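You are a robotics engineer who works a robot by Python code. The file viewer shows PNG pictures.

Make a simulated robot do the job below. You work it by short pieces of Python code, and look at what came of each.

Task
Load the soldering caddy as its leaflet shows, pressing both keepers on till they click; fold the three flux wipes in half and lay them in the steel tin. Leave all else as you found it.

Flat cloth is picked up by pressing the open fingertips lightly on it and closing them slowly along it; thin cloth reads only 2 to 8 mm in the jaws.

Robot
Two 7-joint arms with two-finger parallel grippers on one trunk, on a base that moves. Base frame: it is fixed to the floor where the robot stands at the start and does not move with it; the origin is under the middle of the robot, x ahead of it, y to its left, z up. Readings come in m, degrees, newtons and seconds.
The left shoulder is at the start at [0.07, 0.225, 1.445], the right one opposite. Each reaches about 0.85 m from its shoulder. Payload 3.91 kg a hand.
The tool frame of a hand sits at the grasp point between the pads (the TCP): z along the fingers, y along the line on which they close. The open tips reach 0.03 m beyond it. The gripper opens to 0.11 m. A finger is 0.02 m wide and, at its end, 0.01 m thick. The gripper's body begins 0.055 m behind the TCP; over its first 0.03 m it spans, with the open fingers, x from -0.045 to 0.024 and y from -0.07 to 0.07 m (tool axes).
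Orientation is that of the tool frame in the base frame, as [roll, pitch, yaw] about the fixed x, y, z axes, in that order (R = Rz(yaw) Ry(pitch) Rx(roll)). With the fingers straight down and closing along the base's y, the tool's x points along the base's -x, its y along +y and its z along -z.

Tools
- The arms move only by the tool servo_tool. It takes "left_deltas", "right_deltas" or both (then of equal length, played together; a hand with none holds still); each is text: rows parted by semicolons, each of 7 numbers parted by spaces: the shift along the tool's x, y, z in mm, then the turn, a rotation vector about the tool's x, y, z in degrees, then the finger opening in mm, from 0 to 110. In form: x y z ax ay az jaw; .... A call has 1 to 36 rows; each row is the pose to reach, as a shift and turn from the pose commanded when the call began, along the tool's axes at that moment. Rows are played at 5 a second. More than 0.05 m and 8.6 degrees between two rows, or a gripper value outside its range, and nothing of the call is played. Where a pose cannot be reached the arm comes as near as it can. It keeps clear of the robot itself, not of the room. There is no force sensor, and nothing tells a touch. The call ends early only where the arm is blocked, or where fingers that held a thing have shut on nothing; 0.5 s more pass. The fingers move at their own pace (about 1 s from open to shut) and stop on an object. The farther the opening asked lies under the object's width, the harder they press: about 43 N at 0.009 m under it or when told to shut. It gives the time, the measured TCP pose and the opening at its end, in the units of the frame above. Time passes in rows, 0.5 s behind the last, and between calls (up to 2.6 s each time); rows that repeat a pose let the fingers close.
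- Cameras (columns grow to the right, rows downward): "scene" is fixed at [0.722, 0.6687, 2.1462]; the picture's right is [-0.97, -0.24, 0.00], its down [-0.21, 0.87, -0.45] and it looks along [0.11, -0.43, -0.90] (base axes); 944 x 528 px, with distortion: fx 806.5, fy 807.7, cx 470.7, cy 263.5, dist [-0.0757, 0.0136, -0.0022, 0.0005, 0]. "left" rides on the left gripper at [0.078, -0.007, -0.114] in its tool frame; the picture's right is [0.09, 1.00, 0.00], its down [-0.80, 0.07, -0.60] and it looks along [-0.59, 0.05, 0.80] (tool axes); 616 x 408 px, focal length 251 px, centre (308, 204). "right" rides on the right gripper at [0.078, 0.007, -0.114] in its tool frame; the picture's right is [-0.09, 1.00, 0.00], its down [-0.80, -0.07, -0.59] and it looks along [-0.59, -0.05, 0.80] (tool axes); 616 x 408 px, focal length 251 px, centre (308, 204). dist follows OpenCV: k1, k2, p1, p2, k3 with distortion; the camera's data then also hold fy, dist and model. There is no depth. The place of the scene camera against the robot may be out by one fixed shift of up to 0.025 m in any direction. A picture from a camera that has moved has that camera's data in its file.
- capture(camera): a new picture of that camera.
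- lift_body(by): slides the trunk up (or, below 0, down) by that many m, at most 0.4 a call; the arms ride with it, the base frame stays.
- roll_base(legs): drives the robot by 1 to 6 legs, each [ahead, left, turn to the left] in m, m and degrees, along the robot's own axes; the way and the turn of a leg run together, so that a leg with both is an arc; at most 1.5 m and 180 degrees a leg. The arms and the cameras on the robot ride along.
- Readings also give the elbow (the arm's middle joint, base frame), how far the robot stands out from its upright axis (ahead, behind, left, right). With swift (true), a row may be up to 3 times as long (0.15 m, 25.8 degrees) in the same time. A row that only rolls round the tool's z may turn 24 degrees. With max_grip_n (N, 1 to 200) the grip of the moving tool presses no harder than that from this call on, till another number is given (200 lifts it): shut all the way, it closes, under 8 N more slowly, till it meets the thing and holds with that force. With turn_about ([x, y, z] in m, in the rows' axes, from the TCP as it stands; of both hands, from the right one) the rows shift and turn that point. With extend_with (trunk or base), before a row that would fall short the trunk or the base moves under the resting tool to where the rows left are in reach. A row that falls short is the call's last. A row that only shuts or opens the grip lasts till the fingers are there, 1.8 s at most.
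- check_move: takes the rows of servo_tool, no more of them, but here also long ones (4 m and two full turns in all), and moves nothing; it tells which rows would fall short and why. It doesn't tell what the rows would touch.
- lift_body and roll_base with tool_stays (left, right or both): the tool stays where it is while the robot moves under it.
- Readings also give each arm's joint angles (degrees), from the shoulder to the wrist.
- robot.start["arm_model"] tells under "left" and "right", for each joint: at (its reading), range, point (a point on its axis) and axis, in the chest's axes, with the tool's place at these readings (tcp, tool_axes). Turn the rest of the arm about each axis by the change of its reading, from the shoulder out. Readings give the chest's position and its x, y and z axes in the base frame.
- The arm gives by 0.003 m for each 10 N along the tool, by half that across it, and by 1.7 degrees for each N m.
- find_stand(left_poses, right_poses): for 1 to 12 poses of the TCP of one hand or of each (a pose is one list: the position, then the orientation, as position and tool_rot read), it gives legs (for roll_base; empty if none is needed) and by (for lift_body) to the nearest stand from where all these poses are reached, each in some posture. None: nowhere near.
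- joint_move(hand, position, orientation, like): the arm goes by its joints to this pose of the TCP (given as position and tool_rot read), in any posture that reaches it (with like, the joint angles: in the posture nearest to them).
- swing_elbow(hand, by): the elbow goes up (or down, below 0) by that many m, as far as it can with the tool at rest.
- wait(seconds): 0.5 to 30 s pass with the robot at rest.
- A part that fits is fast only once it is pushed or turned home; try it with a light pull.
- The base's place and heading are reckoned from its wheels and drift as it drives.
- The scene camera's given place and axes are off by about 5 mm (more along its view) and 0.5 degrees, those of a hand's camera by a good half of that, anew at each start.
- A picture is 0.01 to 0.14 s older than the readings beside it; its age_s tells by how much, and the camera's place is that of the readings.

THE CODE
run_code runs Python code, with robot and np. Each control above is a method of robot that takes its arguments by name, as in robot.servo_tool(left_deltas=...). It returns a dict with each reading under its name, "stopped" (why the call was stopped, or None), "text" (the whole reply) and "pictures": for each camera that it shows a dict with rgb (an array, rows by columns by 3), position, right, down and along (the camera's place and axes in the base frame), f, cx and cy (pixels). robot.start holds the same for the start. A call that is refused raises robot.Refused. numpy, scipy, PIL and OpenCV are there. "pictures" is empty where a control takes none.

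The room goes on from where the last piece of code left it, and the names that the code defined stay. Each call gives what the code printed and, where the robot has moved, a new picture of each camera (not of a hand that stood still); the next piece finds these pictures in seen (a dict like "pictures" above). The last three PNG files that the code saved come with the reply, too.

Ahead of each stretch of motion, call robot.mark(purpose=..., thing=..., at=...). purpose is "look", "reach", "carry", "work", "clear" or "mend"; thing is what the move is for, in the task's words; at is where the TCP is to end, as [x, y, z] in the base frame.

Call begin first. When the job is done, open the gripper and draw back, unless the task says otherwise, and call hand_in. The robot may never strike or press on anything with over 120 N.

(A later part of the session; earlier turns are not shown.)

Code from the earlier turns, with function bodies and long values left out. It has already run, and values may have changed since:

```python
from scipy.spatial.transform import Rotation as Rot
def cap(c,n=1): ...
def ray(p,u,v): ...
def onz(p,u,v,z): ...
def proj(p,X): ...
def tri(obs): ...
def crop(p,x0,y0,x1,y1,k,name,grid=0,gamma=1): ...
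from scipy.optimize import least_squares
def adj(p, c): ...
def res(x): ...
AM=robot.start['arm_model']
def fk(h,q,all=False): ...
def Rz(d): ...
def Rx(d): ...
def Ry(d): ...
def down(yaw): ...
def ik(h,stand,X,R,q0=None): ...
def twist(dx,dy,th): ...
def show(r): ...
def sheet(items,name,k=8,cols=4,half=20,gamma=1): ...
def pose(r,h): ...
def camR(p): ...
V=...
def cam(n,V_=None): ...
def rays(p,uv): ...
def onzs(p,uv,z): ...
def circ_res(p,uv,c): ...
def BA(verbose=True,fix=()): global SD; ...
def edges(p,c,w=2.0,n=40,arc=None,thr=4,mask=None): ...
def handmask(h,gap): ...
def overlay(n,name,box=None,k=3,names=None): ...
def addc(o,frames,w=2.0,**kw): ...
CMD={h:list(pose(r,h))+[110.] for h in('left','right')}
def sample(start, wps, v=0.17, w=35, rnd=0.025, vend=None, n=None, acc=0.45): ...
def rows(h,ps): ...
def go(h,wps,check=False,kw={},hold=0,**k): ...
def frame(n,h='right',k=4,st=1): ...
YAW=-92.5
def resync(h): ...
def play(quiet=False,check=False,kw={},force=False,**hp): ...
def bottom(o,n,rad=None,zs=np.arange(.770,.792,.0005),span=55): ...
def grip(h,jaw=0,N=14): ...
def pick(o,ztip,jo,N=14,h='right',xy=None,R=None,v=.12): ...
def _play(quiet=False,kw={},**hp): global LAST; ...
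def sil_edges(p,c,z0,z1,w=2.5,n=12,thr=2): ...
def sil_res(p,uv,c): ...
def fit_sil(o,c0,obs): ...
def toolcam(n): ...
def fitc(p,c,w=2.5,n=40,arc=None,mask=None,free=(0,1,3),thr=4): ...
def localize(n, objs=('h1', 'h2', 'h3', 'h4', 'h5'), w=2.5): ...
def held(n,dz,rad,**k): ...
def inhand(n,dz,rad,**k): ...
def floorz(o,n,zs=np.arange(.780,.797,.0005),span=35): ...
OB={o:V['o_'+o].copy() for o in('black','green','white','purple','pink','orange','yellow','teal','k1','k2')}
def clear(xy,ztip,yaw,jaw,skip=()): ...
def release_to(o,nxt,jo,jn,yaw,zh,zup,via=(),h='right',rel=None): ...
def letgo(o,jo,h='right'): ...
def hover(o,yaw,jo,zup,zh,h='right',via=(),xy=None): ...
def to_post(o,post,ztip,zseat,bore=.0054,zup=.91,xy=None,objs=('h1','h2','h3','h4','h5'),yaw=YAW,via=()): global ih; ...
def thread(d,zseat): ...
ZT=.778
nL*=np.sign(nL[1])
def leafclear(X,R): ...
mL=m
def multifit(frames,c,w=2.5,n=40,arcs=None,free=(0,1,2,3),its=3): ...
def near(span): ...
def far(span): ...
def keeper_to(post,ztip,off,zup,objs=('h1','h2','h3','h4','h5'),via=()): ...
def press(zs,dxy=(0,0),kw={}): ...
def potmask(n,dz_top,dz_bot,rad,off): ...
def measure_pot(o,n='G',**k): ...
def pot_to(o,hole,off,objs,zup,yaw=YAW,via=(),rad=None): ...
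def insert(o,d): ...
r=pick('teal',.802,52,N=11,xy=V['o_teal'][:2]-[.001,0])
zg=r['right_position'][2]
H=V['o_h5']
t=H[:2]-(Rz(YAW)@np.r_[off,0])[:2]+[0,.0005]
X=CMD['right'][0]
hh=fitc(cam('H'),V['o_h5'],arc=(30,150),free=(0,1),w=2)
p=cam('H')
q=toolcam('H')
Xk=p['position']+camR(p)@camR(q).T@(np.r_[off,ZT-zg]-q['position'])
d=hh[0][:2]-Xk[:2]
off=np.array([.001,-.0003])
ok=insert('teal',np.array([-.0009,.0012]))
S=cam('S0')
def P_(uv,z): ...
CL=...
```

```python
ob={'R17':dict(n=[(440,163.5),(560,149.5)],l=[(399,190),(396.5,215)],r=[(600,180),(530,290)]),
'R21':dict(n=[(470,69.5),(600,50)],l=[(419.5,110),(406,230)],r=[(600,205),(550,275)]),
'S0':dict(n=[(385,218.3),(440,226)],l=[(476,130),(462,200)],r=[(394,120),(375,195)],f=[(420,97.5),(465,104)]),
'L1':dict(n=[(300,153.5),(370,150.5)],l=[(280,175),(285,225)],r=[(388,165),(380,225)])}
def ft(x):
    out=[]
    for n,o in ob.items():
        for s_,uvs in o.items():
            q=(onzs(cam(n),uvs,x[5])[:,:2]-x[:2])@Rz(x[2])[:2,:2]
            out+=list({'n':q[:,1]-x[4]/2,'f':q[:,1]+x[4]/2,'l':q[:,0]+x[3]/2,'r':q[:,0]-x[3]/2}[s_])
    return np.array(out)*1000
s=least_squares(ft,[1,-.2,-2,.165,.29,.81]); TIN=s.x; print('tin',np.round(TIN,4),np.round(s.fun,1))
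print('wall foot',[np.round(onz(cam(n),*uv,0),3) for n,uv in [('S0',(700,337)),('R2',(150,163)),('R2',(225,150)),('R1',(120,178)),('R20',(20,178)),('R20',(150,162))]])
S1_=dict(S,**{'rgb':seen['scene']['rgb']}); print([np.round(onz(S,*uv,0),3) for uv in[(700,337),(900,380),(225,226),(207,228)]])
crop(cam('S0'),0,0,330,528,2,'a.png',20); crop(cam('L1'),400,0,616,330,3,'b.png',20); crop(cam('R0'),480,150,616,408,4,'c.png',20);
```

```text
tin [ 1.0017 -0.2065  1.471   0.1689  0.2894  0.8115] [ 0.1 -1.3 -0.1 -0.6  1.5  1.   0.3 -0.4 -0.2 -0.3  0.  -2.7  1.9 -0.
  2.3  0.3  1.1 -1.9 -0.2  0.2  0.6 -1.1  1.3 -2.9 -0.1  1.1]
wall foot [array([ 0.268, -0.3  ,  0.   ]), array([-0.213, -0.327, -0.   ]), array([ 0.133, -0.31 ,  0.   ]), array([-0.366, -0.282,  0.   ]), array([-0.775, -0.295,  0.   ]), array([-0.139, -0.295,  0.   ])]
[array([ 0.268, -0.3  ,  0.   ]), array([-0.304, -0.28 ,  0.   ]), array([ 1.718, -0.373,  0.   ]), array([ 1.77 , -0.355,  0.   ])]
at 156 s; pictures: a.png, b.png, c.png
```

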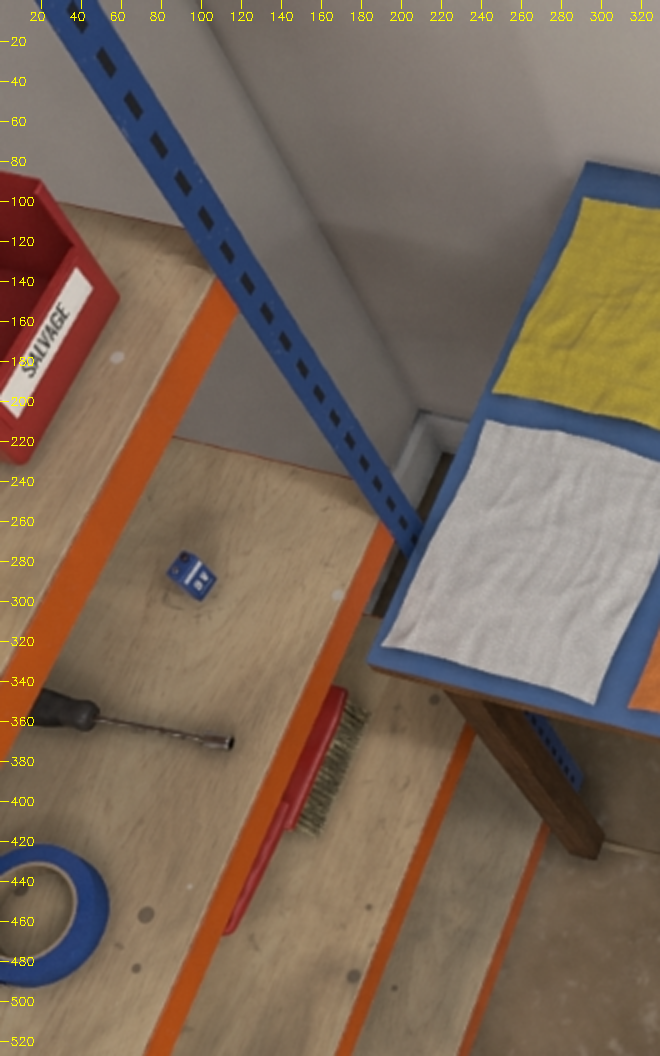

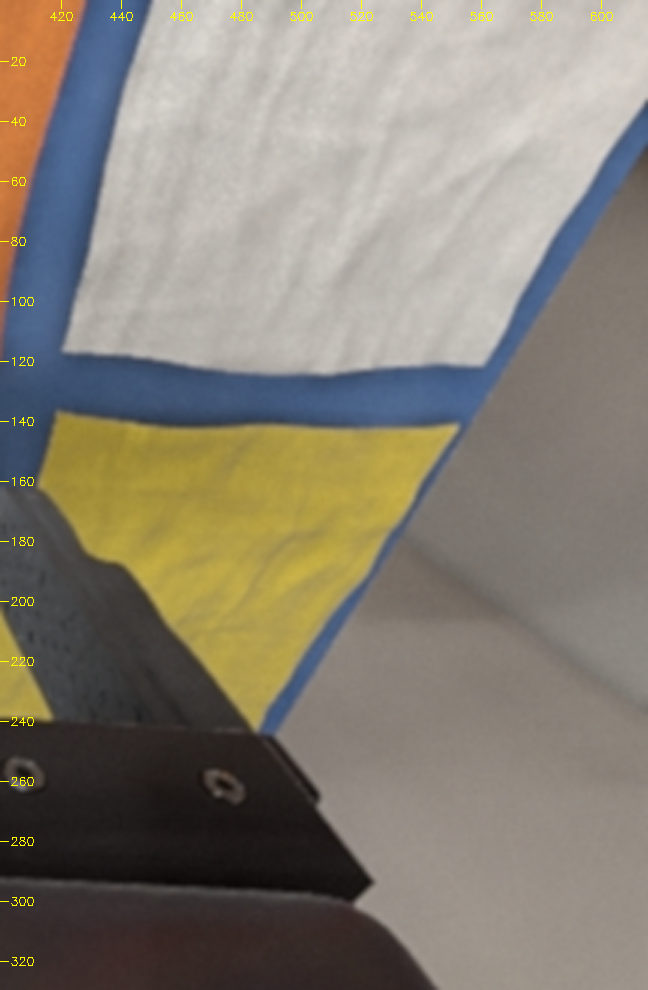

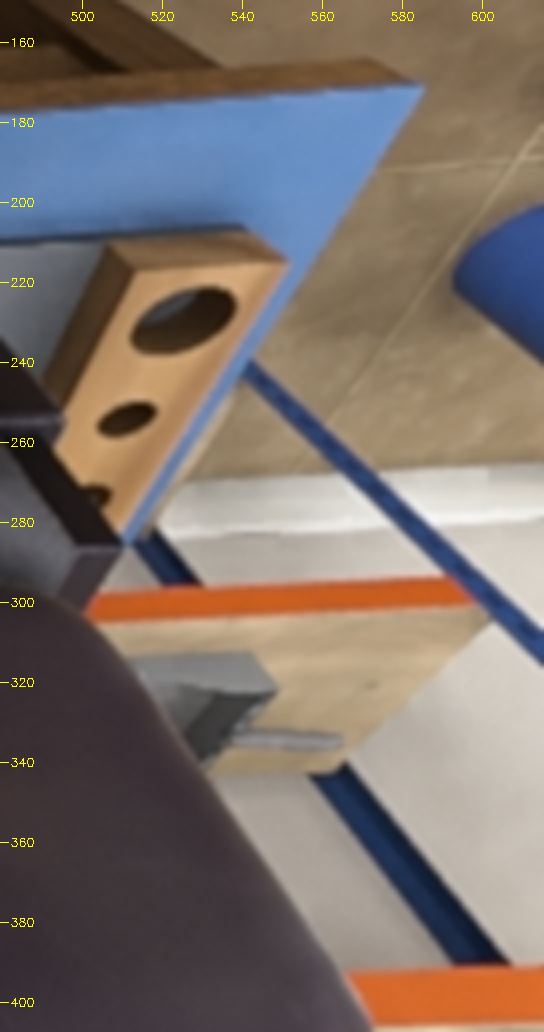

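```python
CUR=(.9018,.3917,-97.0,1.445)
def virt(st,X,R):
    a=CUR[2]-st[2]; return Rz(a)@(np.array(X)-[st[0],st[1],st[3]])+[CUR[0],CUR[1],CUR[3]],Rz(a)@R
WIPE={n:np.array([onz(S,*uv,ZT+.003) for uv in c]) for n,c in CL.items()}
def tcp(tip,R): return np.array(tip)-.03*R[:,2]
def pairs(c,ang,ztip,dn=.10,df=.075,tilt=0,ln=0,lf=0):
    v=Rz(ang)@[0,1,0]; out=[]
    for d_,l in((dn,ln),(-df,lf)):
        R=Rz(ang)@Ry(tilt)@Rx(-l)@down(-90); out.append((tcp(np.r_[c[:2],ztip]+d_*v,R),R))
    return out   # near, far
def seq(w,**k):
    c=WIPE[w].mean(0); k2={**k,'ln':k.get('ln',0)+10,'lf':k.get('lf',0)+10}
    return [pairs(c,-3.8,.86,**k),pairs(c,-3.8,.78,**k),pairs(c,-3.8,.93,**k),pairs([.945,-.2],1.5,.92,tilt=15,**k2),pairs([1.045,-.2],1.5,.795,tilt=35,**k2),pairs([1.08,-.2],1.5,.87,tilt=35,**k2)]
def test(st,sq,nearh='left'):
    farh='right' if nearh=='left' else 'left'
    hp={nearh:[(*virt(st,*p[0]),20) for p in sq],farh:[(*virt(st,*p[1]),20) for p in sq]}
    hp['right']=[(CMD['right'][0]+[0,-.03,.08],CMD['right'][1],20)]+hp['right']; hp['left']=[(CMD['left'][0]+[.1,0,-.03],CMD['left'][1],20)]+hp['left']
    return play(check=True,**hp)
resync('left')
for st in[(.98,.36,-65,1.33),(1.0,.38,-60,1.30),(.95,.36,-50,1.30)]:
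    for w in('orange','white','yellow'):
        print(st,w,test(st,seq(w)))
```

```text
(0.98, 0.36, -65, 1.33) orange left hand would fall short: row 1, 2, 4, 5, 6, 7 (row 1: the arm would meet the robot's body; short by 0.069 m and 0.0 degrees; another posture of the arm reaches the last pose; with extend_with the robot looks for a place from which the rows are in reach)
right hand would fall short: row 6 (row 6: the arm would meet the other arm; short by 0.024 m and 3.0 degrees; another posture of the arm reaches the last pose; with extend_with the robot looks for a place from which the rows are in reach)
(0.98, 0.36, -65, 1.33) white left hand would fall short: row 1, 2, 3, 4, 5, 6, 7 (row 1: the arm would meet the robot's body; short by 0.069 m and 0.0 degrees; another posture of the arm reaches the last pose; with extend_with the robot looks for a place from which the rows are in reach)
right hand would fall short: row 2, 3, 4, 6 (row 2: the arm would meet the robot's body; short by 0.047 m and 4.0 degrees; another posture of the arm reaches the last pose; with extend_with the robot looks for a place from which the rows are in reach)
(0.98, 0.36, -65, 1.33) yellow left hand would fall short: row 1, 2, 4, 5, 6, 7 (row 1: the arm would meet the robot's body; short by 0.069 m and 0.0 degrees; another posture of the arm reaches the last pose; with extend_with the robot looks for a place from which the rows are in reach)
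right hand would fall short: row 2, 3, 4, 6 (row 2: the arm is stretched; short by 0.014 m and 1.0 degrees; another posture of the arm reaches the last pose; with extend_with the robot looks for a place from which the rows are in reach)
(1.0, 0.38, -60, 1.3) orange left hand would fall short: row 1, 2, 4, 5, 6, 7 (row 1: the arm would meet the robot's body; short by 0.069 m and 0.0 degrees; another posture of the arm reaches the last pose; with extend_with the robot looks for a place from which the rows are in reach)
right hand would fall short: row 2, 3, 4, 5, 6, 7 (row 2: joint 5, 7 at its end (1 is at the shoulder); short by 0.034 m and 7.0 degrees; another posture of the arm reaches the last pose; with extend_with the robot looks for a place from which the rows are in reach)
(1.0, 0.38, -60, 1.3) white left hand would fall short: row 1, 2, 3, 4, 5, 6, 7 (row 1: the arm would meet the robot's body; short by 0.069 m and 0.0 degrees; another posture of the arm reaches the last pose; with extend_with the robot looks for a place from which the rows are in reach)
right hand would fall short: row 5 (row 5: joint 6 at its end (1 is at the shoulder); short by 0.379 m and 18.0 degrees; another posture of the arm reaches the last pose; with extend_with the robot looks for a place from which the rows are in reach)
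(1.0, 0.38, -60, 1.3) yellow left hand would fall short: row 1, 2, 3, 4, 5, 6, 7 (row 1: the arm would meet the robot's body; short by 0.069 m and 0.0 degrees; another posture of the arm reaches the last pose; with extend_with the robot looks for a place from which the rows are in reach)
right hand would fall short: row 3 (row 3: joint 4 at its end (1 is at the shoulder); short by 0.035 m and 0.0 degrees; another posture of the arm reaches the last pose; with extend_with the robot looks for a place from which the rows are in reach)
(0.95, 0.36, -50, 1.3) orange left hand would fall short: row 1, 2, 4, 5, 6, 7 (row 1: the arm would meet the robot's body; short by 0.069 m and 0.0 degrees; another posture of the arm reaches the last pose; with extend_with the robot looks for a place from which the rows are in reach)
right hand would fall short: row 2, 3, 4, 5, 6, 7 (row 2: joint 5, 7 at its end (1 is at the shoulder); short by 0.048 m and 13.0 degrees; another posture of the arm reaches the last pose; with extend_with the robot looks for a place from which the rows are in reach)
(0.95, 0.36, -50, 1.3) white left hand would fall short: row 1, 2, 3, 4, 5, 6, 7 (row 1: the arm would meet the robot's body; short by 0.069 m and 0.0 degrees; another posture of the arm reaches the last pose; with extend_with the robot looks for a place from which the rows are in reach)
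right hand would fall short: row 5 (row 5: joint 6 at its end (1 is at the shoulder); short by 0.391 m and 19.0 degrees; another posture of the arm reaches the last pose; with extend_with the robot looks for a place from which the rows are in reach)
(0.95, 0.36, -50, 1.3) yellow left hand would fall short: row 1, 2, 3, 4, 5, 6, 7 (row 1: the arm would meet the robot's body; short by 0.069 m and 0.0 degrees; another posture of the arm reaches the last pose; with extend_with the robot looks for a place from which the rows are in reach)
at 156 s; pictures: scene
```

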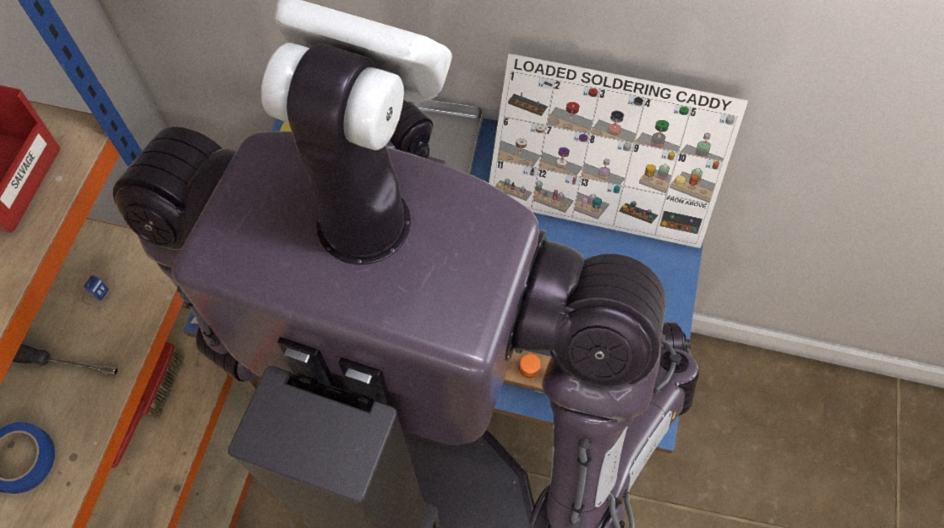

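```python
import time
AX={h:np.array(AM[h]['axis'])/np.linalg.norm(AM[h]['axis'],axis=1)[:,None] for h in AM}; PP={h:np.array(AM[h]['point']) for h in AM}
RG=np.array(AM['left']['range'])
def skew(a): return np.array([[0,-a[2],a[1]],[a[2],0,-a[0]],[-a[1],a[0],0]])
KK={h:np.array([skew(a) for a in AX[h]]) for h in AM}
TA={h:(lambda M:(lambda U,S_,Vt:U@Vt)(*np.linalg.svd(M)))(np.array(AM[h]['tool_axes']).T) for h in AM}
def fkb(h,Q):
    Q=np.atleast_2d(Q); N=len(Q); R=np.tile(np.eye(3),(N,1,1)); t=np.zeros((N,3)); P=np.zeros((N,7,3)); A=np.zeros((N,7,3)); d=np.radians(Q-AM[h]['at'])
    for i in range(7):
        P[:,i]=R@PP[h][i]+t; A[:,i]=R@AX[h][i]; K=KK[h][i]
        Ri=np.eye(3)+np.sin(d[:,i])[:,None,None]*K+(1-np.cos(d[:,i]))[:,None,None]*(K@K)
        t=t+np.einsum('nij,nj->ni',R,PP[h][i]-Ri@PP[h][i]); R=R@Ri
    return R@np.array(AM[h]['tcp'])+t,R@TA[h],P,A
rng=np.random.default_rng(0)
SEED=np.stack([rng.uniform(-30,70,48),rng.uniform(-20,80,48),rng.uniform(-80,30,48),rng.uniform(30,120,48),rng.uniform(-60,60,48),rng.uniform(-100,-50,48),rng.uniform(-60,60,48)],1)
def iks(h,X,R,Q=None,its=22,mar=3):
    Q=(SEED if Q is None else np.atleast_2d(Q)).copy()
    for it in range(its):
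        p,Rt,P,A=fkb(h,Q); ew=Rot.from_matrix(R@Rt.transpose(0,2,1)).as_rotvec(); e=np.c_[X-p,ew*.25]
        J=np.concatenate([np.cross(A,p[:,None]-P),A*.25],2).transpose(0,2,1)
        dq=np.einsum('nji,nj->ni',J,np.linalg.solve(J@J.transpose(0,2,1)+1e-4*np.eye(6),e[...,None])[...,0]); dq=np.degrees(dq)
        dq*=np.minimum(1,30/np.maximum(np.abs(dq).max(1),1e-9))[:,None]; Q=np.clip(Q+dq,RG[:,0]+mar,RG[:,1]-mar)
    return Q[np.linalg.norm(e,axis=1)<.002]
def spheres(h,Q):
    p,Rt,P,A=fkb(h,Q); out=[];rad=[]
    for u in(.45,.75): out.append(P[:,1]*(1-u)+P[:,3]*u); rad.append(.048)
    for u in(0,.2,.4,.6,.75): out.append(P[:,3]*(1-u)+P[:,4]*u/.75 if False else P[:,3]+(P[:,4]-P[:,3])*u/.75); rad.append(.047 if u<.1 else .042)
    for c,r_ in(((0,0,-.19),.05),((0,0,-.135),.042),((0,.04,-.078),.03),((0,-.04,-.078),.03),((-.045,0,-.108),.026),((.082,0,-.118),.024),((0,0,-.02),.025)):
        out.append(p+Rt@np.array(c)); rad.append(r_)
    return np.stack(out,1),np.array(rad)
def room(W,rad):
    x,y,z=W[...,0],W[...,1],W[...,2]
    wall=y-(-.352-.04*(x-1.0))
    rack=np.hypot(np.maximum(1.362+.04*(y-.09)-x,0),np.maximum(.06-y,0))
    leaf=np.linalg.norm(np.stack([np.maximum(x-.875,0),np.maximum((W-mL)@nL,0),np.maximum(z-1.05,0)],-1),axis=-1)
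    cad=np.linalg.norm(np.stack([np.maximum(x-.825,0),np.maximum(np.abs(y-.14)-.075,0),np.maximum(z-.87,0)],-1),axis=-1)
    return (np.minimum.reduce([wall,rack,leaf,cad])-rad).min(-1)
def armset(h,st,X,R):
    Rc=Rz(st[2]); c0=np.array([st[0],st[1],st[3]]); Q=iks(h,Rc.T@(X-c0),Rc.T@R)
    if len(Q)==0: return None
    Sx,rad=spheres(h,Q)
    body=(np.linalg.norm(np.maximum(np.abs(Sx-[.025,0,-.04])-[.085,.15,.115],0),axis=-1)-rad).min(1)
    own=np.linalg.norm(Sx[:,5:7]-Sx[:,12:13],axis=-1).min(1)-.066
    W=Sx@Rc.T+c0; m=np.minimum.reduce([body+.01,room(W,rad),own,(Q[:,3]-18)/600,(np.minimum(Q-RG[:,0],RG[:,1]-Q).min(1))/300])
    return Q,W,rad,m
def score(st,pr,nearh):
    farh='right' if nearh=='left' else 'left'; a=armset(nearh,st,*pr[0])
    if a is None: return -1,None,None
    b=armset(farh,st,*pr[1])
    if b is None: return -1,None,None
    D=(np.linalg.norm(a[1][:,None,:,None]-b[1][None,:,None,:],axis=-1)-a[2][:,None]-b[2]); D[:,:,8:,8:]+=.02
    M=np.minimum(np.minimum(D.min((2,3)),a[3][:,None]),b[3][None]); i,j=np.unravel_index(M.argmax(),M.shape)
    return M[i,j],a[0][i],b[0][j]
def keyp(w,**k):
    c=WIPE[w].mean(0); return [pairs(c,-3.8,.78,**k),pairs(c,-3.8,.925,**k)]
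def tinp(**k): return [pairs([1.07,-.197],1.5,.925,**k),pairs([.965,-.197],1.5,.79,**k)]
t0=time.time(); print([np.round(score((.95,.36,-70,1.3),p,'left')[0],3) for p in tinp(lf=10,ln=10)+keyp('white')],time.time()-t0)
```

```text
[np.float64(0.003), np.float64(0.02), np.float64(0.012), np.int64(-1)] 0.09557342529296875
at 156 s; pictures: none, as the robot has not moved
```

```python
def base_ok(x,y,th):
    col=np.array([[-.05,-.11],[-.05,.11],[-.2,-.11],[-.2,.11]])@Rz(th)[:2,:2].T+[x,y]
    edge=.263-.04*(col[:,0]-.465)
    return (col[:,1]-edge).min()>.06 and np.hypot(x-1.27,y-.20)>.34 and np.hypot(x-.54,y-.22)>.34 and x<1.04
G={'tin':tinp(lf=12,ln=12),'orange':keyp('orange'),'white':keyp('white'),'yellow':keyp('yellow',lf=10,ln=10)}
RES={}
t0=time.time()
for nearh,ths in(('left',(-45,-55,-65,-75)),('right',(-90,-100,-110))):
  for th in ths:
    for x in(.84,.90,.96,1.02):
      for y in(.33,.38,.44):
        if not base_ok(x,y,th): continue
        row={}
        for g,ps in G.items():
            best=(-1,None)
            for cz in(1.22,1.30,1.37,1.44):
                m=1
                for p in ps:
                    m=min(m,score((x,y,th,cz),p,nearh)[0])
                    if m<=best[0]: break
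                if m>best[0]: best=(round(float(m),3),cz)
            row[g]=best
        RES[nearh,x,y,th]=row
print(time.time()-t0)
for k_,row in sorted(RES.items(),key=lambda a:-min(v[0] for v in a[1].values()))[:14]: print(k_,row)
for g in G:
    print(g,[(k_,row[g]) for k_,row in sorted(RES.items(),key=lambda a:-a[1][g][0])[:6]])
```

```text
17.356725454330444
('left', 0.84, 0.44, -45) {'tin': (-1, None), 'orange': (0.016, 1.44), 'white': (-0.001, 1.3), 'yellow': (-1, None)}
('left', 0.9, 0.38, -45) {'tin': (-1, None), 'orange': (0.019, 1.44), 'white': (0.017, 1.44), 'yellow': (-1, None)}
('left', 0.9, 0.44, -45) {'tin': (-1, None), 'orange': (0.019, 1.44), 'white': (0.013, 1.37), 'yellow': (-1, None)}
('left', 0.96, 0.38, -45) {'tin': (-1, None), 'orange': (0.019, 1.44), 'white': (0.019, 1.44), 'yellow': (0.01, 1.3)}
('left', 0.96, 0.44, -45) {'tin': (-1, None), 'orange': (0.017, 1.44), 'white': (0.019, 1.44), 'yellow': (-1, None)}
('left', 1.02, 0.44, -45) {'tin': (-1, None), 'orange': (0.0, 1.44), 'white': (0.019, 1.44), 'yellow': (-1, None)}
('left', 0.84, 0.44, -55) {'tin': (-1, None), 'orange': (0.018, 1.44), 'white': (-1, None), 'yellow': (-1, None)}
('left', 0.9, 0.38, -55) {'tin': (-1, None), 'orange': (0.019, 1.44), 'white': (0.003, 1.37), 'yellow': (-1, None)}
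('left', 0.9, 0.44, -55) {'tin': (-1, None), 'orange': (0.019, 1.44), 'white': (0.01, 1.37), 'yellow': (-1, None)}
('left', 0.96, 0.38, -55) {'tin': (-1, None), 'orange': (0.019, 1.44), 'white': (0.019, 1.44), 'yellow': (-0.008, 1.22)}
('left', 0.96, 0.44, -55) {'tin': (-1, None), 'orange': (0.019, 1.44), 'white': (0.009, 1.44), 'yellow': (-1, None)}
('left', 1.02, 0.44, -55) {'tin': (-1, None), 'orange': (0.013, 1.44), 'white': (0.016, 1.44), 'yellow': (-1, None)}
('left', 0.84, 0.44, -65) {'tin': (-0.005, 1.22), 'orange': (0.019, 1.44), 'white': (-1, None), 'yellow': (-1, None)}
('left', 0.9, 0.33, -65) {'tin': (0.021, 1.37), 'orange': (0.019, 1.44), 'white': (-1, None), 'yellow': (-1, None)}
tin [(('left', 0.9, 0.33, -65), (0.021, 1.37)), (('left', 0.9, 0.38, -65), (0.021, 1.37)), (('left', 0.9, 0.33, -75), (0.021, 1.37)), (('left', 0.96, 0.38, -75), (0.021, 1.37)), (('left', 0.9, 0.44, -65), (0.012, 1.3)), (('right', 0.96, 0.38, -100), (0.011, 1.37))]
orange [(('left', 0.9, 0.38, -45), (0.019, 1.44)), (('left', 0.9, 0.44, -45), (0.019, 1.44)), (('left', 0.96, 0.38, -45), (0.019, 1.44)), (('left', 0.9, 0.38, -55), (0.019, 1.44)), (('left', 0.9, 0.44, -55), (0.019, 1.44)), (('left', 0.96, 0.38, -55), (0.019, 1.44))]
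white [(('left', 0.96, 0.38, -45), (0.019, 1.44)), (('left', 0.96, 0.44, -45), (0.019, 1.44)), (('left', 1.02, 0.44, -45), (0.019, 1.44)), (('left', 0.96, 0.38, -55), (0.019, 1.44)), (('left', 0.9, 0.38, -45), (0.017, 1.44)), (('left', 1.02, 0.44, -55), (0.016, 1.44))]
yellow [(('left', 0.96, 0.38, -45), (0.01, 1.3)), (('left', 0.96, 0.38, -55), (-0.008, 1.22)), (('left', 0.84, 0.44, -45), (-1, None)), (('left', 0.9, 0.38, -45), (-1, None)), (('left', 0.9, 0.44, -45), (-1, None)), (('left', 0.96, 0.44, -45), (-1, None))]
at 156 s; pictures: none, as the robot has not moved
```

```python
def pairs(c,ang,ztip,dn=.10,df=.07,tilt=0,ln=0,lf=0,yn=0,yf=0):
    v=Rz(ang)@[0,1,0]; out=[]
    for d_,l,y_ in((dn,ln,yn),(-df,lf,yf)):
        R=Rz(ang)@Ry(tilt)@Rx(-l)@down(-90+y_); out.append((tcp(np.r_[c[:2],ztip]+d_*v,R),R))
    return out
def best_cz(x,y,th,ps,czs=(1.2,1.26,1.32,1.38,1.44)):
    best=(-1,None)
    for cz in czs:
        m=1
        for p in ps:
            m=min(m,score((x,y,th,cz),p,'left')[0])
            if m<=best[0]: break
        if m>best[0]: best=(round(float(m),3),cz)
    return best
G={'tin':tinp(lf=15,ln=15),'orange':keyp('orange'),'white':keyp('white'),
   'yellow':[pairs(WIPE['yellow'].mean(0),-3.8,.78,lf=10,ln=10),pairs(WIPE['yellow'].mean(0)+[-.02,.02,0],-3.8,.91,lf=15,ln=15)]}
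RES={}
for th in(-52,-58,-64,-70):
    for x in(.94,.97,1.0,1.025):
        for y in(.33,.36,.39,.42):
            col=np.array([[-.05,-.11],[-.2,-.11]])@Rz(th)[:2,:2].T+[x,y]
            if (col[:,1]-(.263-.04*(col[:,0]-.465))).min()<.055 or np.hypot(x-1.27,y-.20)<.32: continue
            RES[x,y,th]={g:best_cz(x,y,th,ps) for g,ps in G.items()}
for k_,row in sorted(RES.items(),key=lambda a:-sum(max(v[0],-.04) for v in a[1].values()))[:16]: print(k_,row)
print([np.round(onz(S,*uv,0),3) for uv in[(283,424),(299,429),(303,422),(591,503),(603,507),(273,413),(232,526),(289,393)]])
```

```text
(0.97, 0.33, -58) {'tin': (0.007, 1.32), 'orange': (0.014, 1.44), 'white': (0.013, 1.44), 'yellow': (0.015, 1.32)}
(0.94, 0.33, -64) {'tin': (0.02, 1.38), 'orange': (0.014, 1.44), 'white': (0.001, 1.32), 'yellow': (-0.0, 1.26)}
(0.94, 0.33, -58) {'tin': (0.011, 1.38), 'orange': (0.014, 1.44), 'white': (0.006, 1.44), 'yellow': (0.003, 1.26)}
(0.97, 0.33, -64) {'tin': (0.014, 1.38), 'orange': (0.014, 1.44), 'white': (0.005, 1.38), 'yellow': (-0.004, 1.26)}
(0.94, 0.36, -58) {'tin': (0.003, 1.32), 'orange': (0.014, 1.44), 'white': (0.005, 1.44), 'yellow': (0.006, 1.26)}
(0.97, 0.36, -64) {'tin': (0.009, 1.32), 'orange': (0.014, 1.44), 'white': (0.003, 1.38), 'yellow': (-0.001, 1.26)}
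(0.97, 0.36, -58) {'tin': (-0.011, 1.26), 'orange': (0.014, 1.44), 'white': (0.014, 1.44), 'yellow': (0.003, 1.26)}
(0.94, 0.36, -64) {'tin': (0.017, 1.38), 'orange': (0.014, 1.44), 'white': (-0.002, 1.32), 'yellow': (-0.017, 1.2)}
(0.97, 0.39, -64) {'tin': (0.003, 1.32), 'orange': (0.014, 1.44), 'white': (0.002, 1.38), 'yellow': (-0.013, 1.2)}
(1.0, 0.39, -70) {'tin': (0.009, 1.32), 'orange': (0.014, 1.44), 'white': (0.001, 1.38), 'yellow': (-0.019, 1.2)}
(1.0, 0.39, -52) {'tin': (-1, None), 'orange': (0.014, 1.44), 'white': (0.014, 1.44), 'yellow': (0.015, 1.32)}
(0.94, 0.36, -52) {'tin': (-1, None), 'orange': (0.014, 1.44), 'white': (0.014, 1.44), 'yellow': (0.011, 1.26)}
(0.94, 0.39, -52) {'tin': (-1, None), 'orange': (0.014, 1.44), 'white': (0.014, 1.44), 'yellow': (0.011, 1.26)}
(0.97, 0.39, -52) {'tin': (-1, None), 'orange': (0.014, 1.44), 'white': (0.014, 1.44), 'yellow': (0.008, 1.26)}
(0.97, 0.36, -52) {'tin': (-1, None), 'orange': (0.014, 1.44), 'white': (0.014, 1.44), 'yellow': (0.007, 1.26)}
(0.97, 0.39, -58) {'tin': (-1, None), 'orange': (0.014, 1.44), 'white': (0.014, 1.44), 'yellow': (0.007, 1.26)}
[array([1.357, 0.181, 0.   ]), array([1.31 , 0.185, 0.   ]), array([1.305, 0.164, 0.   ]), array([0.509, 0.221, 0.   ]), array([0.477, 0.225, 0.   ]), array([1.393, 0.157, 0.   ]), array([1.407, 0.469, 0.   ]), array([1.366, 0.094, 0.   ])]
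at 156 s; pictures: none, as the robot has not moved
```

```python
def vtest(st,sq,pre=None):
    hp={'left':[],'right':[]}
    hp['right'].append((CMD['right'][0]+[0,0,.09],CMD['right'][1],20)); hp['left'].append((CMD['left'][0]+[0,-.02,-.05],CMD['left'][1],20))
    for cz,p in sq:
        s4=(*st,cz); hp['left'].append((*virt(s4,*p[0]),20)); hp['right'].append((*virt(s4,*p[1]),20))
    return play(check=True,**hp)
def lay_seq(cz): return [(cz,p) for p in(pairs([1.07,-.197],1.5,.925,lf=15,ln=15),pairs([1.03,-.197],1.5,.84,lf=15,ln=15),pairs([.965,-.197],1.5,.79,lf=15,ln=15),pairs([.955,-.197],1.5,.85,lf=15,ln=15))]
co,cw,cy=[WIPE[w].mean(0) for w in('orange','white','yellow')]
def fullseq(cz):
    A=[(1.445,pairs(co,-3.8,.86)),(1.445,pairs(co,-3.8,.78)),(1.445,pairs(co,-3.8,.91)),(1.42,pairs([1.04,-.02],-1,.925,lf=8,ln=8)),(cz,pairs([1.05,-.06],-1,.925,lf=8,ln=8))]+lay_seq(cz)
    B=[(cz,pairs([1.1,-.03],-3.8,.87)),(cz,pairs(cw,-3.8,.85)),(cz,pairs(cw,-3.8,.78)),(cz,pairs(cw,-3.8,.88)),(cz,pairs([1.17,-.05],-1,.925,lf=8,ln=8))]+lay_seq(cz)
    C=[(cz,pairs(cy,-3.8,.85,lf=10,ln=10)),(cz,pairs(cy,-3.8,.78,lf=10,ln=10)),(cz,pairs(cy+[-.02,.02,0],-3.8,.91,lf=15,ln=15))]+lay_seq(cz)
    return A+B+C
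for st in[(.96,.335,-61),(.95,.335,-65),(.97,.33,-57)]:
    for cz in(1.31,1.35): print(st,cz,vtest(st,fullseq(cz)),'\n')
```

```text
(0.96, 0.335, -61) 1.31 left hand would fall short: row 7, 8, 9, 10, 11, 12, 14, 15, 16, 17, 18, 19, 20, 21, 23, 24, 25, 26 (row 7: the arm would meet the robot's body; short by 0.028 m and 2.0 degrees; the last pose is in reach with the trunk moved by -0.1 m; with extend_with the robot looks for a place from which the rows are in reach)
right hand would fall short: row 12, 13, 14 (row 12: the arm would meet the robot's body; short by 0.106 m and 0.0 degrees; another posture of the arm reaches the last pose; with extend_with the robot looks for a place from which the rows are in reach) 

(0.96, 0.335, -61) 1.35 left hand would fall short: row 9, 10, 18, 19, 25, 26 (row 9: the arm would meet the robot's body; short by 0.078 m and 0.0 degrees; the last pose is in reach with the trunk moved by -0.2 m; with extend_with the robot looks for a place from which the rows are in reach)
right hand would fall short: row 12, 13, 14, 15, 21 (row 12: the arm would meet the robot's body; short by 0.047 m and 0.0 degrees; another posture of the arm reaches the last pose; with extend_with the robot looks for a place from which the rows are in reach) 

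(0.95, 0.335, -65) 1.31 left hand would fall short: row 9, 16 (row 9: the arm would meet the robot's body; short by 0.024 m and 0.0 degrees; another posture of the arm reaches the last pose; with extend_with the robot looks for a place from which the rows are in reach)
right hand would fall short: row 12, 13, 14, 15, 16, 21 (row 12: the arm would meet the robot's body; short by 0.129 m and 0.0 degrees; another posture of the arm reaches the last pose; with extend_with the robot looks for a place from which the rows are in reach) 

(0.95, 0.335, -65) 1.35 left hand would fall short: row 9 (row 9: the arm would meet the robot's body; short by 0.031 m and 0.0 degrees; another posture of the arm reaches the last pose; with extend_with the robot looks for a place from which the rows are in reach)
right hand would fall short: row 12, 13, 14, 15, 20, 21, 22 (row 12: the arm would meet the robot's body; short by 0.106 m and 0.0 degrees; another posture of the arm reaches the last pose; with extend_with the robot looks for a place from which the rows are in reach) 

(0.97, 0.33, -57) 1.31 left hand would fall short: row 7, 8, 9, 10, 11, 12, 14, 15, 16, 17, 18, 19, 20, 21, 25, 26 (row 7: the arm would meet the robot's body; short by 0.062 m and 4.0 degrees; no clear posture reaches the last pose from here; it does with the base -0.071 m ahead and -0.071 to the left; it does with the tool turned by [9.0, 11.0, -4.0] degrees about the base axes; with extend_with the robot looks for a place from which the rows are in reach)
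right hand would fall short: row 12 (row 12: the arm would meet the other arm; short by 0.117 m and 0.0 degrees; another posture of the arm reaches the last pose; with extend_with the robot looks for a place from which the rows are in reach) 

(0.97, 0.33, -57) 1.35 left hand would fall short: row 7, 8, 9, 10, 11, 15, 16, 17, 18, 19, 20, 25, 26 (row 7: the arm would meet the robot's body; short by 0.028 m and 2.0 degrees; no clear posture reaches the last pose from here; it does with the base -0.071 m ahead and -0.071 to the left; it does with the tool turned by [9.0, 11.0, -4.0] degrees about the base axes; with extend_with the robot looks for a place from which the rows are in reach)
right hand would fall short: row 14 (row 14: the arm would meet the robot's body; short by 0.021 m and 0.0 degrees; another posture of the arm reaches the last pose; with extend_with the robot looks for a place from which the rows are in reach)
at 156 s; pictures: scene
```

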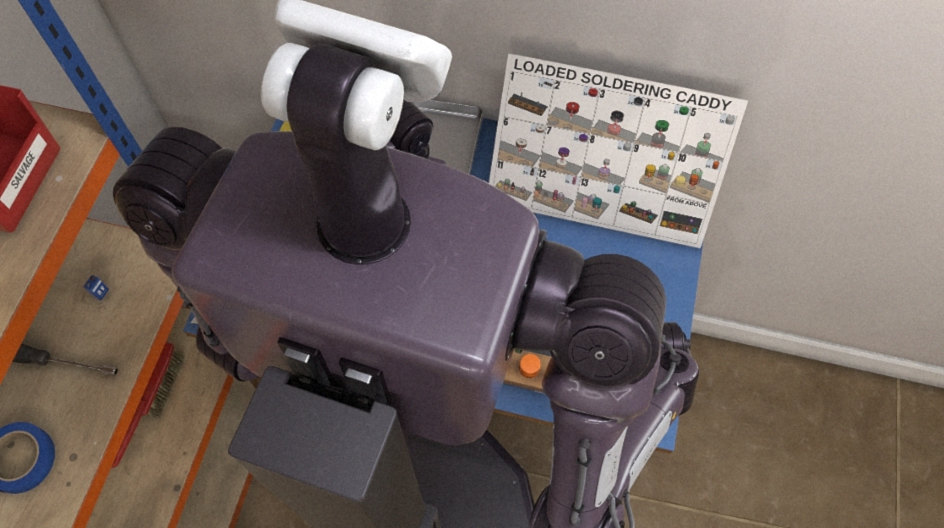

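```python
def lay_seq(cz,l=12): return [(cz,p) for p in(pairs([.955,-.197],1.5,.92,lf=l,ln=l,tilt=25),pairs([.965,-.197],1.5,.865,lf=l,ln=l,tilt=30),pairs([1.045,-.197],1.5,.795,lf=l,ln=l,tilt=35),pairs([1.08,-.197],1.5,.85,lf=l,ln=l,tilt=30))]
def fullseq(cz):
    A=[(1.445,pairs(co,-3.8,.86)),(1.445,pairs(co,-3.8,.78)),(1.445,pairs(co,-3.8,.91)),(1.42,pairs([1.0,-.02],-1,.925,lf=8,ln=8,tilt=10)),(cz,pairs([.98,-.08],-1,.925,lf=8,ln=8,tilt=15))]+lay_seq(cz)
    B=[(cz,pairs([1.15,-.05],-3.8,.85,tilt=10)),(cz,pairs(cw,-3.8,.85)),(cz,pairs(cw,-3.8,.78)),(cz,pairs(cw,-3.8,.88)),(cz,pairs([1.12,-.05],-1,.925,lf=8,ln=8,tilt=5))]+lay_seq(cz)
    C=[(cz,pairs(cy,-3.8,.85,lf=10,ln=10)),(cz,pairs(cy,-3.8,.78,lf=10,ln=10)),(cz,pairs(cy+[-.02,.02,0],-3.8,.91,lf=12,ln=12))]+lay_seq(cz)
    return A+B+C
import re
def brief(t): return ' | '.join(re.sub(r'; (another|the last|no clear|with ext).*','',l).replace(' hand would fall short','') for l in t.split('\n'))
t0=time.time()
for th in(-48,-53,-58):
  for x,y in((.94,.35),(.97,.35),(.97,.38),(1.0,.36)):
    for cz in(1.29,1.34): print((x,y,th),cz,brief(vtest((x,y,th),fullseq(cz))))
print(time.time()-t0)
```

```text
(0.94, 0.35, -48) 1.29 left: row 6, 7, 8, 9, 10, 11, 12, 14, 15, 16, 17, 18, 19, 20, 21, 22, 23, 24, 25, 26 (row 6: the arm would meet the robot's body; short by 0.099 m and 3.0 degrees | right: row 6, 7, 11, 15, 16, 17, 23 (row 6: joint 6 at its end (1 is at the shoulder); short by 0.041 m and 1.0 degrees
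(0.94, 0.35, -48) 1.34 left: row 6, 7, 8, 9, 10, 11, 15, 16, 17, 18, 19, 20, 21, 22, 23, 24, 25, 26 (row 6: the arm would meet the robot's body; short by 0.063 m and 3.0 degrees
(0.97, 0.35, -48) 1.29 left: row 6, 7, 8, 9, 10, 11, 12, 14, 15, 16, 17, 18, 19, 20, 21, 22, 23, 24, 25, 26 (row 6: the arm would meet the robot's body; short by 0.1 m and 3.0 degrees | right: row 6, 7, 12, 15, 16, 17 (row 6: joint 6 at its end (1 is at the shoulder); short by 0.033 m and 1.0 degrees
(0.97, 0.35, -48) 1.34 left: row 6, 7, 8, 9, 10, 11, 12, 14, 15, 16, 17, 18, 19, 20, 21, 22, 23, 24, 25, 26 (row 6: the arm would meet the robot's body; short by 0.065 m and 4.0 degrees
(0.97, 0.38, -48) 1.29 left: row 6, 7, 8, 9, 10, 11, 12, 14, 15, 16, 17, 18, 19, 20, 21, 22, 23, 24, 25, 26 (row 6: the arm would meet the robot's body; short by 0.135 m and 4.0 degrees | right: row 6, 7, 12, 15, 16 (row 6: joint 6 at its end (1 is at the shoulder); short by 0.029 m and 1.0 degrees
(0.97, 0.38, -48) 1.34 left: row 6, 7, 8, 9, 10, 11, 12, 14, 15, 16, 17, 18, 19, 20, 21, 22, 23, 24, 25, 26 (row 6: the arm would meet the robot's body; short by 0.094 m and 4.0 degrees | right: row 12 (row 12: the arm would meet the other arm; short by 0.138 m and 9.0 degrees
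(1.0, 0.36, -48) 1.29 left: row 6, 7, 8, 9, 10, 11, 12, 14, 15, 16, 17, 18, 19, 20, 21, 23, 24, 25 (row 6: the arm would meet the robot's body; short by 0.12 m and 4.0 degrees | right: row 6, 7, 12, 15, 16, 17 (row 6: joint 6 at its end (1 is at the shoulder); short by 0.023 m and 1.0 degrees
(1.0, 0.36, -48) 1.34 left: row 6, 7, 8, 9, 10, 11, 12, 14, 15, 16, 17, 18, 19, 20, 21, 22, 23, 24, 25, 26 (row 6: the arm would meet the robot's body; short by 0.081 m and 4.0 degrees | right: row 11, 12 (row 11: the arm would meet the other arm; short by 0.007 m and 1.0 degrees
(0.94, 0.35, -53) 1.29 left: row 6, 7, 8, 9, 10, 11, 12, 14, 15, 16, 17, 18, 19, 20, 21, 22, 23, 24, 25, 26 (row 6: the arm would meet the robot's body; short by 0.084 m and 3.0 degrees | right: row 6, 7, 12, 13, 14, 15, 16, 17 (row 6: joint 6 at its end (1 is at the shoulder); short by 0.042 m and 1.0 degrees
(0.94, 0.35, -53) 1.34 left: row 6, 7, 8, 9, 10, 11, 12, 15, 16, 17, 18, 19, 20, 21, 22, 23, 24, 25, 26 (row 6: the arm would meet the robot's body; short by 0.051 m and 3.0 degrees | right: row 12, 13, 14, 21 (row 12: the arm would meet the other arm; short by 0.104 m and 6.0 degrees
(0.97, 0.35, -53) 1.29 left: row 6, 7, 8, 9, 10, 11, 14, 15, 16, 17, 18, 19, 20, 21, 23 (row 6: the arm would meet the robot's body; short by 0.084 m and 3.0 degrees | right: row 6, 7, 11, 15, 16, 17 (row 6: joint 6 at its end (1 is at the shoulder); short by 0.035 m and 1.0 degrees
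(0.97, 0.35, -53) 1.34 left: row 6, 7, 8, 9, 10, 11, 12, 14, 15, 16, 17, 18, 19, 20, 21, 22, 23, 24, 25, 26 (row 6: the arm would meet the robot's body; short by 0.052 m and 3.0 degrees | right: row 14 (row 14: the arm would meet the robot's body; short by 0.011 m and 0.0 degrees
(0.97, 0.38, -53) 1.29 left: row 6, 7, 8, 9, 10, 11, 12, 14, 15, 16, 17, 18, 19, 20, 21, 23 (row 6: the arm would meet the robot's body; short by 0.117 m and 4.0 degrees | right: row 6, 7, 12, 16 (row 6: joint 6 at its end (1 is at the shoulder); short by 0.026 m and 1.0 degrees
(0.97, 0.38, -53) 1.34 left: row 6, 7, 8, 9, 10, 11, 12, 14, 15, 16, 17, 18, 19, 20, 21, 22, 23, 24, 25, 26 (row 6: the arm would meet the robot's body; short by 0.079 m and 4.0 degrees | right: row 14 (row 14: the arm would meet the robot's body; short by 0.019 m and 0.0 degrees
(1.0, 0.36, -53) 1.29 left: row 6, 7, 8, 9, 10, 11, 12, 14, 15, 16, 17, 18, 19, 20, 21, 23 (row 6: the arm would meet the robot's body; short by 0.1 m and 3.0 degrees | right: row 6, 7, 12, 15, 16 (row 6: joint 6 at its end (1 is at the shoulder); short by 0.027 m and 1.0 degrees
(1.0, 0.36, -53) 1.34 left: row 6, 7, 8, 9, 10, 11, 12, 14, 15, 16, 17, 18, 19, 20, 21, 22, 23, 24, 25, 26 (row 6: the arm would meet the robot's body; short by 0.066 m and 4.0 degrees | right: row 12 (row 12: the arm would meet the other arm; short by 0.051 m and 4.0 degrees
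(0.94, 0.35, -58) 1.29 left: row 6, 7, 8, 9, 10, 11, 12, 14, 15, 16, 17, 18, 19, 20, 21 (row 6: the arm would meet the robot's body; short by 0.07 m and 3.0 degrees | right: row 6, 7, 12, 13, 14, 16 (row 6: joint 6 at its end (1 is at the shoulder); short by 0.042 m and 1.0 degrees
(0.94, 0.35, -58) 1.34 left: row 6, 7, 8, 9, 10, 11, 12, 15, 16, 17, 18, 19, 20, 21, 22, 23, 24, 25, 26 (row 6: the arm would meet the robot's body; short by 0.039 m and 2.0 degrees | right: row 11, 12, 13, 14, 21 (row 11: the arm would meet the other arm; short by 0.01 m and 2.0 degrees
(0.97, 0.35, -58) 1.29 left: row 6, 7, 8, 9, 10, 11, 14, 15, 16, 17, 18, 19, 20, 21, 22, 23, 24, 25, 26 (row 6: the arm would meet the robot's body; short by 0.069 m and 3.0 degrees | right: row 6, 7, 11, 13, 16 (row 6: joint 6 at its end (1 is at the shoulder); short by 0.036 m and 1.0 degrees
(0.97, 0.35, -58) 1.34 left: row 6, 7, 8, 9, 10, 11, 15, 16, 17, 18, 19, 20, 21, 22, 23, 24, 25, 26 (row 6: the arm would meet the robot's body; short by 0.038 m and 2.0 degrees | right: row 12, 13, 14 (row 12: the arm would meet the robot's body; short by 0.017 m and 1.0 degrees
(0.97, 0.38, -58) 1.29 left: row 6, 7, 8, 9, 10, 11, 12, 14, 15, 16, 17, 18, 19, 20, 21, 23 (row 6: the arm would meet the robot's body; short by 0.099 m and 3.0 degrees | right: row 6, 7, 12, 13, 14, 23 (row 6: joint 6 at its end (1 is at the shoulder); short by 0.03 m and 1.0 degrees
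(0.97, 0.38, -58) 1.34 left: row 6, 7, 8, 9, 10, 11, 12, 14, 15, 16, 17, 18, 19, 20, 21, 22, 23, 24, 25, 26 (row 6: the arm would meet the robot's body; short by 0.063 m and 3.0 degrees | right: row 12, 13, 14, 21 (row 12: the arm would meet the robot's body; short by 0.092 m and 6.0 degrees
(1.0, 0.36, -58) 1.29 left: row 6, 7, 8, 9, 10, 11, 12, 14, 15, 16, 17, 18, 19, 20, 21, 22, 23, 24, 25, 26 (row 6: the arm would meet the robot's body; short by 0.084 m and 3.0 degrees | right: row 6, 7, 12, 15, 16 (row 6: joint 6 at its end (1 is at the shoulder); short by 0.029 m and 1.0 degrees
(1.0, 0.36, -58) 1.34 left: row 6, 7, 8, 9, 10, 11, 12, 14, 15, 16, 17, 18, 19, 20, 21, 22 (row 6: the arm would meet the robot's body; short by 0.051 m and 3.0 degrees
51.20520305633545
at 156 s; pictures: scene
```

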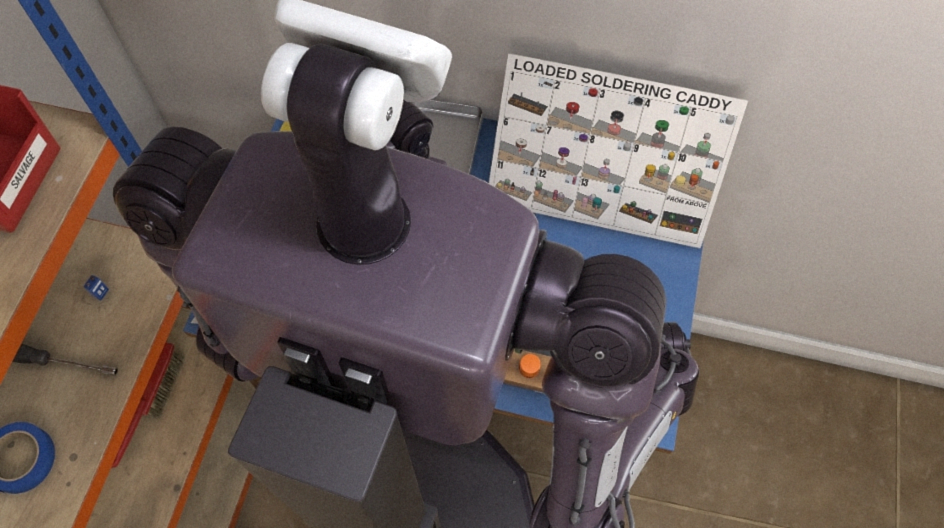

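```python
def vtest(xy,sq):
    hp={'left':[],'right':[]}
    hp['right'].append((CMD['right'][0]+[0,0,.09],CMD['right'][1],20)); hp['left'].append((CMD['left'][0]+[0,-.02,-.05],CMD['left'][1],20))
    for th,cz,p in sq:
        s4=(*xy,th,cz); hp['left'].append((*virt(s4,*p[0]),20)); hp['right'].append((*virt(s4,*p[1]),20))
    return play(check=True,**hp)
def lay_seq(th,cz,l=10): return [(th,cz,p) for p in(pairs([1.09,-.197],1.5,.91,lf=l,ln=l),pairs([1.05,-.197],1.5,.86,lf=l,ln=l),pairs([.962,-.197],1.5,.79,lf=l,ln=l),pairs([.95,-.197],1.5,.84,lf=l,ln=l))]
def fullseq(T_,W_,cz):
    A=[(T_,1.445,pairs(co,-3.8,.86)),(T_,1.445,pairs(co,-3.8,.78)),(T_,1.445,pairs(co,-3.8,.90)),(T_,1.445,pairs([1.06,-.05],-1,.91,lf=8,ln=8)),(T_,cz,pairs([1.06,-.05],-1,.91,lf=8,ln=8))]+lay_seq(T_,cz)  # rows 2-10
    M=pairs([1.12,-.10],-2,.86,lf=5,ln=5); M2=pairs([1.13,-.10],-2,.90,lf=5,ln=5)
    B=[(T_,cz,M),(W_,cz,M),(W_,cz,pairs(cw,-3.8,.84)),(W_,cz,pairs(cw,-3.8,.78)),(W_,cz,pairs(cw+[-.02,-.05,0],-3.8,.89)),(W_,cz,M2),(T_,cz,M2)]+lay_seq(T_,cz)  # rows 11-21
    C=[(T_,cz,M),(W_,cz,M),(W_,cz,pairs(cy,-3.8,.84)),(W_,cz,pairs(cy,-3.8,.78)),(W_,cz,pairs(cy+[-.02,.02,0],-3.8,.89)),(W_,cz,M2),(T_,cz,M2)]+lay_seq(T_,cz)  # rows 22-32
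    return A+B+C
t0=time.time()
for T_,W_ in((-74,-50),(-78,-52),(-74,-55)):
  for xy in((.95,.34),(.98,.34),(.98,.37)):
    for cz in(1.33,1.37): print(xy,T_,W_,cz,brief(vtest(xy,fullseq(T_,W_,cz))))
print(time.time()-t0)
```

```text
Traceback (most recent call last):
  File "code66", line 18, in <module>
    for cz in(1.33,1.37): print(xy,T_,W_,cz,brief(vtest(xy,fullseq(T_,W_,cz))))
                                                  ~~~~~^^^^^^^^^^^^^^^^^^^^^^
  File "code66", line 7, in vtest
    return play(check=True,**hp)
  File "code14", line 4, in play
    t=robot.check_move(**{h+'_deltas':rows(h,ps) for h,ps in hp.items()})['text']
      ~~~~~~~~~~~~~~~~^^^^^^^^^^^^^^^^^^^^^^^^^^^^^^^^^^^^^^^^^^^^^^^^^^^
Refused: row 31 goes too far
at 156 s; pictures: scene
```

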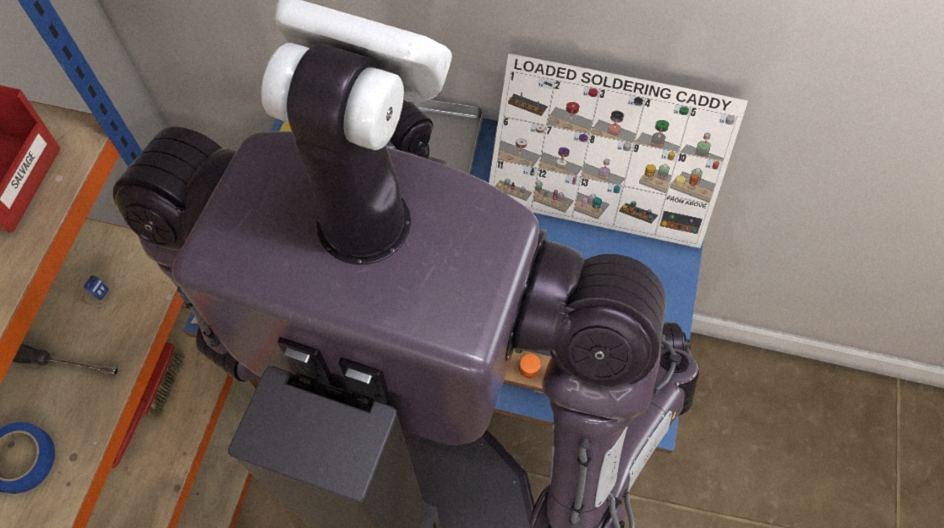

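```python
t0=time.time()
for T_,W_ in((-74,-50),(-78,-52),(-74,-55)):
  for xy in((.95,.34),(.98,.34),(.98,.37)):
    for cz in(1.33,1.37): print(xy,T_,W_,cz,brief(vtest(xy,fullseq(T_,W_,cz)[:27])))
print(time.time()-t0)
```

```text
(0.95, 0.34) -74 -50 1.33 left: row 10 (row 10: the arm would meet the robot's body; short by 0.026 m and 0.0 degrees | right: row 11, 17, 18, 22, 28 (row 11: the arm would meet the robot's body; short by 0.008 m and 0.0 degrees
(0.95, 0.34) -74 -50 1.37 left: row 10, 25 (row 10: the arm would meet the robot's body; short by 0.009 m and 0.0 degrees | right: row 25 (row 25: the arm is stretched; short by 0.028 m and 0.0 degrees
(0.98, 0.34) -74 -50 1.33 left: row 9, 25 (row 9: the arm would meet the robot's body; short by 0.034 m and 0.0 degrees | right: row 17, 28 (row 17: the arm would meet the robot's body; short by 0.029 m and 3.0 degrees
(0.98, 0.34) -74 -50 1.37 left: row 9, 25, 27, 28 (row 9: the arm would meet the robot's body; short by 0.038 m and 0.0 degrees | right: row 28 (row 28: the arm would meet the other arm; short by 0.183 m and 20.0 degrees
(0.98, 0.37) -74 -50 1.33 left: row 9, 24, 25, 26 (row 9: the arm would meet the robot's body; short by 0.086 m and 0.0 degrees
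(0.98, 0.37) -74 -50 1.37 left: row 9, 10, 20, 21, 24, 25, 26 (row 9: the arm would meet the robot's body; short by 0.061 m and 0.0 degrees | right: row 25 (row 25: the arm is stretched; short by 0.03 m and 0.0 degrees
(0.95, 0.34) -78 -52 1.33 left: row 13, 15, 16, 17, 18, 19, 20, 21, 22, 23, 24, 25, 26, 27, 28 (row 13: the arm would meet the robot's body; short by 0.136 m and 3.0 degrees | right: row 13, 14, 15, 16, 17, 25, 26, 27, 28 (row 13: joint 5, 7 at its end (1 is at the shoulder); short by 0.179 m and 4.0 degrees
(0.95, 0.34) -78 -52 1.37 left: row 15, 16, 17, 18, 20, 27, 28 (row 15: the arm would meet the robot's body; short by 0.02 m and 0.0 degrees | right: row 15, 17, 25, 28 (row 15: the arm would meet the robot's body; short by 0.009 m and 0.0 degrees
(0.98, 0.34) -78 -52 1.33 left: row 10 (row 10: the arm would meet the robot's body; short by 0.033 m and 0.0 degrees | right: row 13, 14, 15, 16, 17, 25, 26, 27, 28 (row 13: joint 5, 7 at its end (1 is at the shoulder); short by 0.181 m and 4.0 degrees
(0.98, 0.34) -78 -52 1.37 left: row 10, 25 (row 10: the arm would meet the robot's body; short by 0.017 m and 0.0 degrees | right: row 17, 25 (row 17: the arm would meet the robot's body; short by 0.01 m and 1.0 degrees
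(0.98, 0.37) -78 -52 1.33 left: row 9, 25 (row 9: the arm would meet the robot's body; short by 0.038 m and 0.0 degrees | right: row 17, 25, 28 (row 17: the arm would meet the robot's body; short by 0.052 m and 5.0 degrees
(0.98, 0.37) -78 -52 1.37 left: row 9, 24, 25, 26 (row 9: the arm would meet the robot's body; short by 0.023 m and 0.0 degrees | right: row 25 (row 25: the arm is stretched; short by 0.044 m and 0.0 degrees
(0.95, 0.34) -74 -55 1.33 left: row 10 (row 10: the arm would meet the robot's body; short by 0.026 m and 0.0 degrees | right: row 11, 13, 14, 15, 17, 18, 22, 25, 28 (row 11: the arm would meet the robot's body; short by 0.008 m and 0.0 degrees
(0.95, 0.34) -74 -55 1.37 left: row 10, 16 (row 10: the arm would meet the robot's body; short by 0.009 m and 0.0 degrees | right: row 15, 16, 25, 26 (row 15: the arm would meet the robot's body; short by 0.031 m and 0.0 degrees
(0.98, 0.34) -74 -55 1.33 left: row 9 (row 9: the arm would meet the robot's body; short by 0.034 m and 0.0 degrees | right: row 17, 28 (row 17: the arm would meet the robot's body; short by 0.029 m and 3.0 degrees
(0.98, 0.34) -74 -55 1.37 left: row 9 (row 9: the arm would meet the robot's body; short by 0.038 m and 0.0 degrees | right: row 25 (row 25: joint 4 at its end (1 is at the shoulder); short by 0.027 m and 0.0 degrees
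(0.98, 0.37) -74 -55 1.33 left: row 9, 25 (row 9: the arm would meet the robot's body; short by 0.086 m and 0.0 degrees | right: row 25 (row 25: the arm is stretched; short by 0.027 m and 0.0 degrees
(0.98, 0.37) -74 -55 1.37 left: row 9, 10, 20, 21, 25 (row 9: the arm would meet the robot's body; short by 0.061 m and 0.0 degrees | right: row 24, 25, 26 (row 24: the arm is stretched; short by 0.003 m and 0.0 degrees
30.26760172843933
at 156 s; pictures: scene
```

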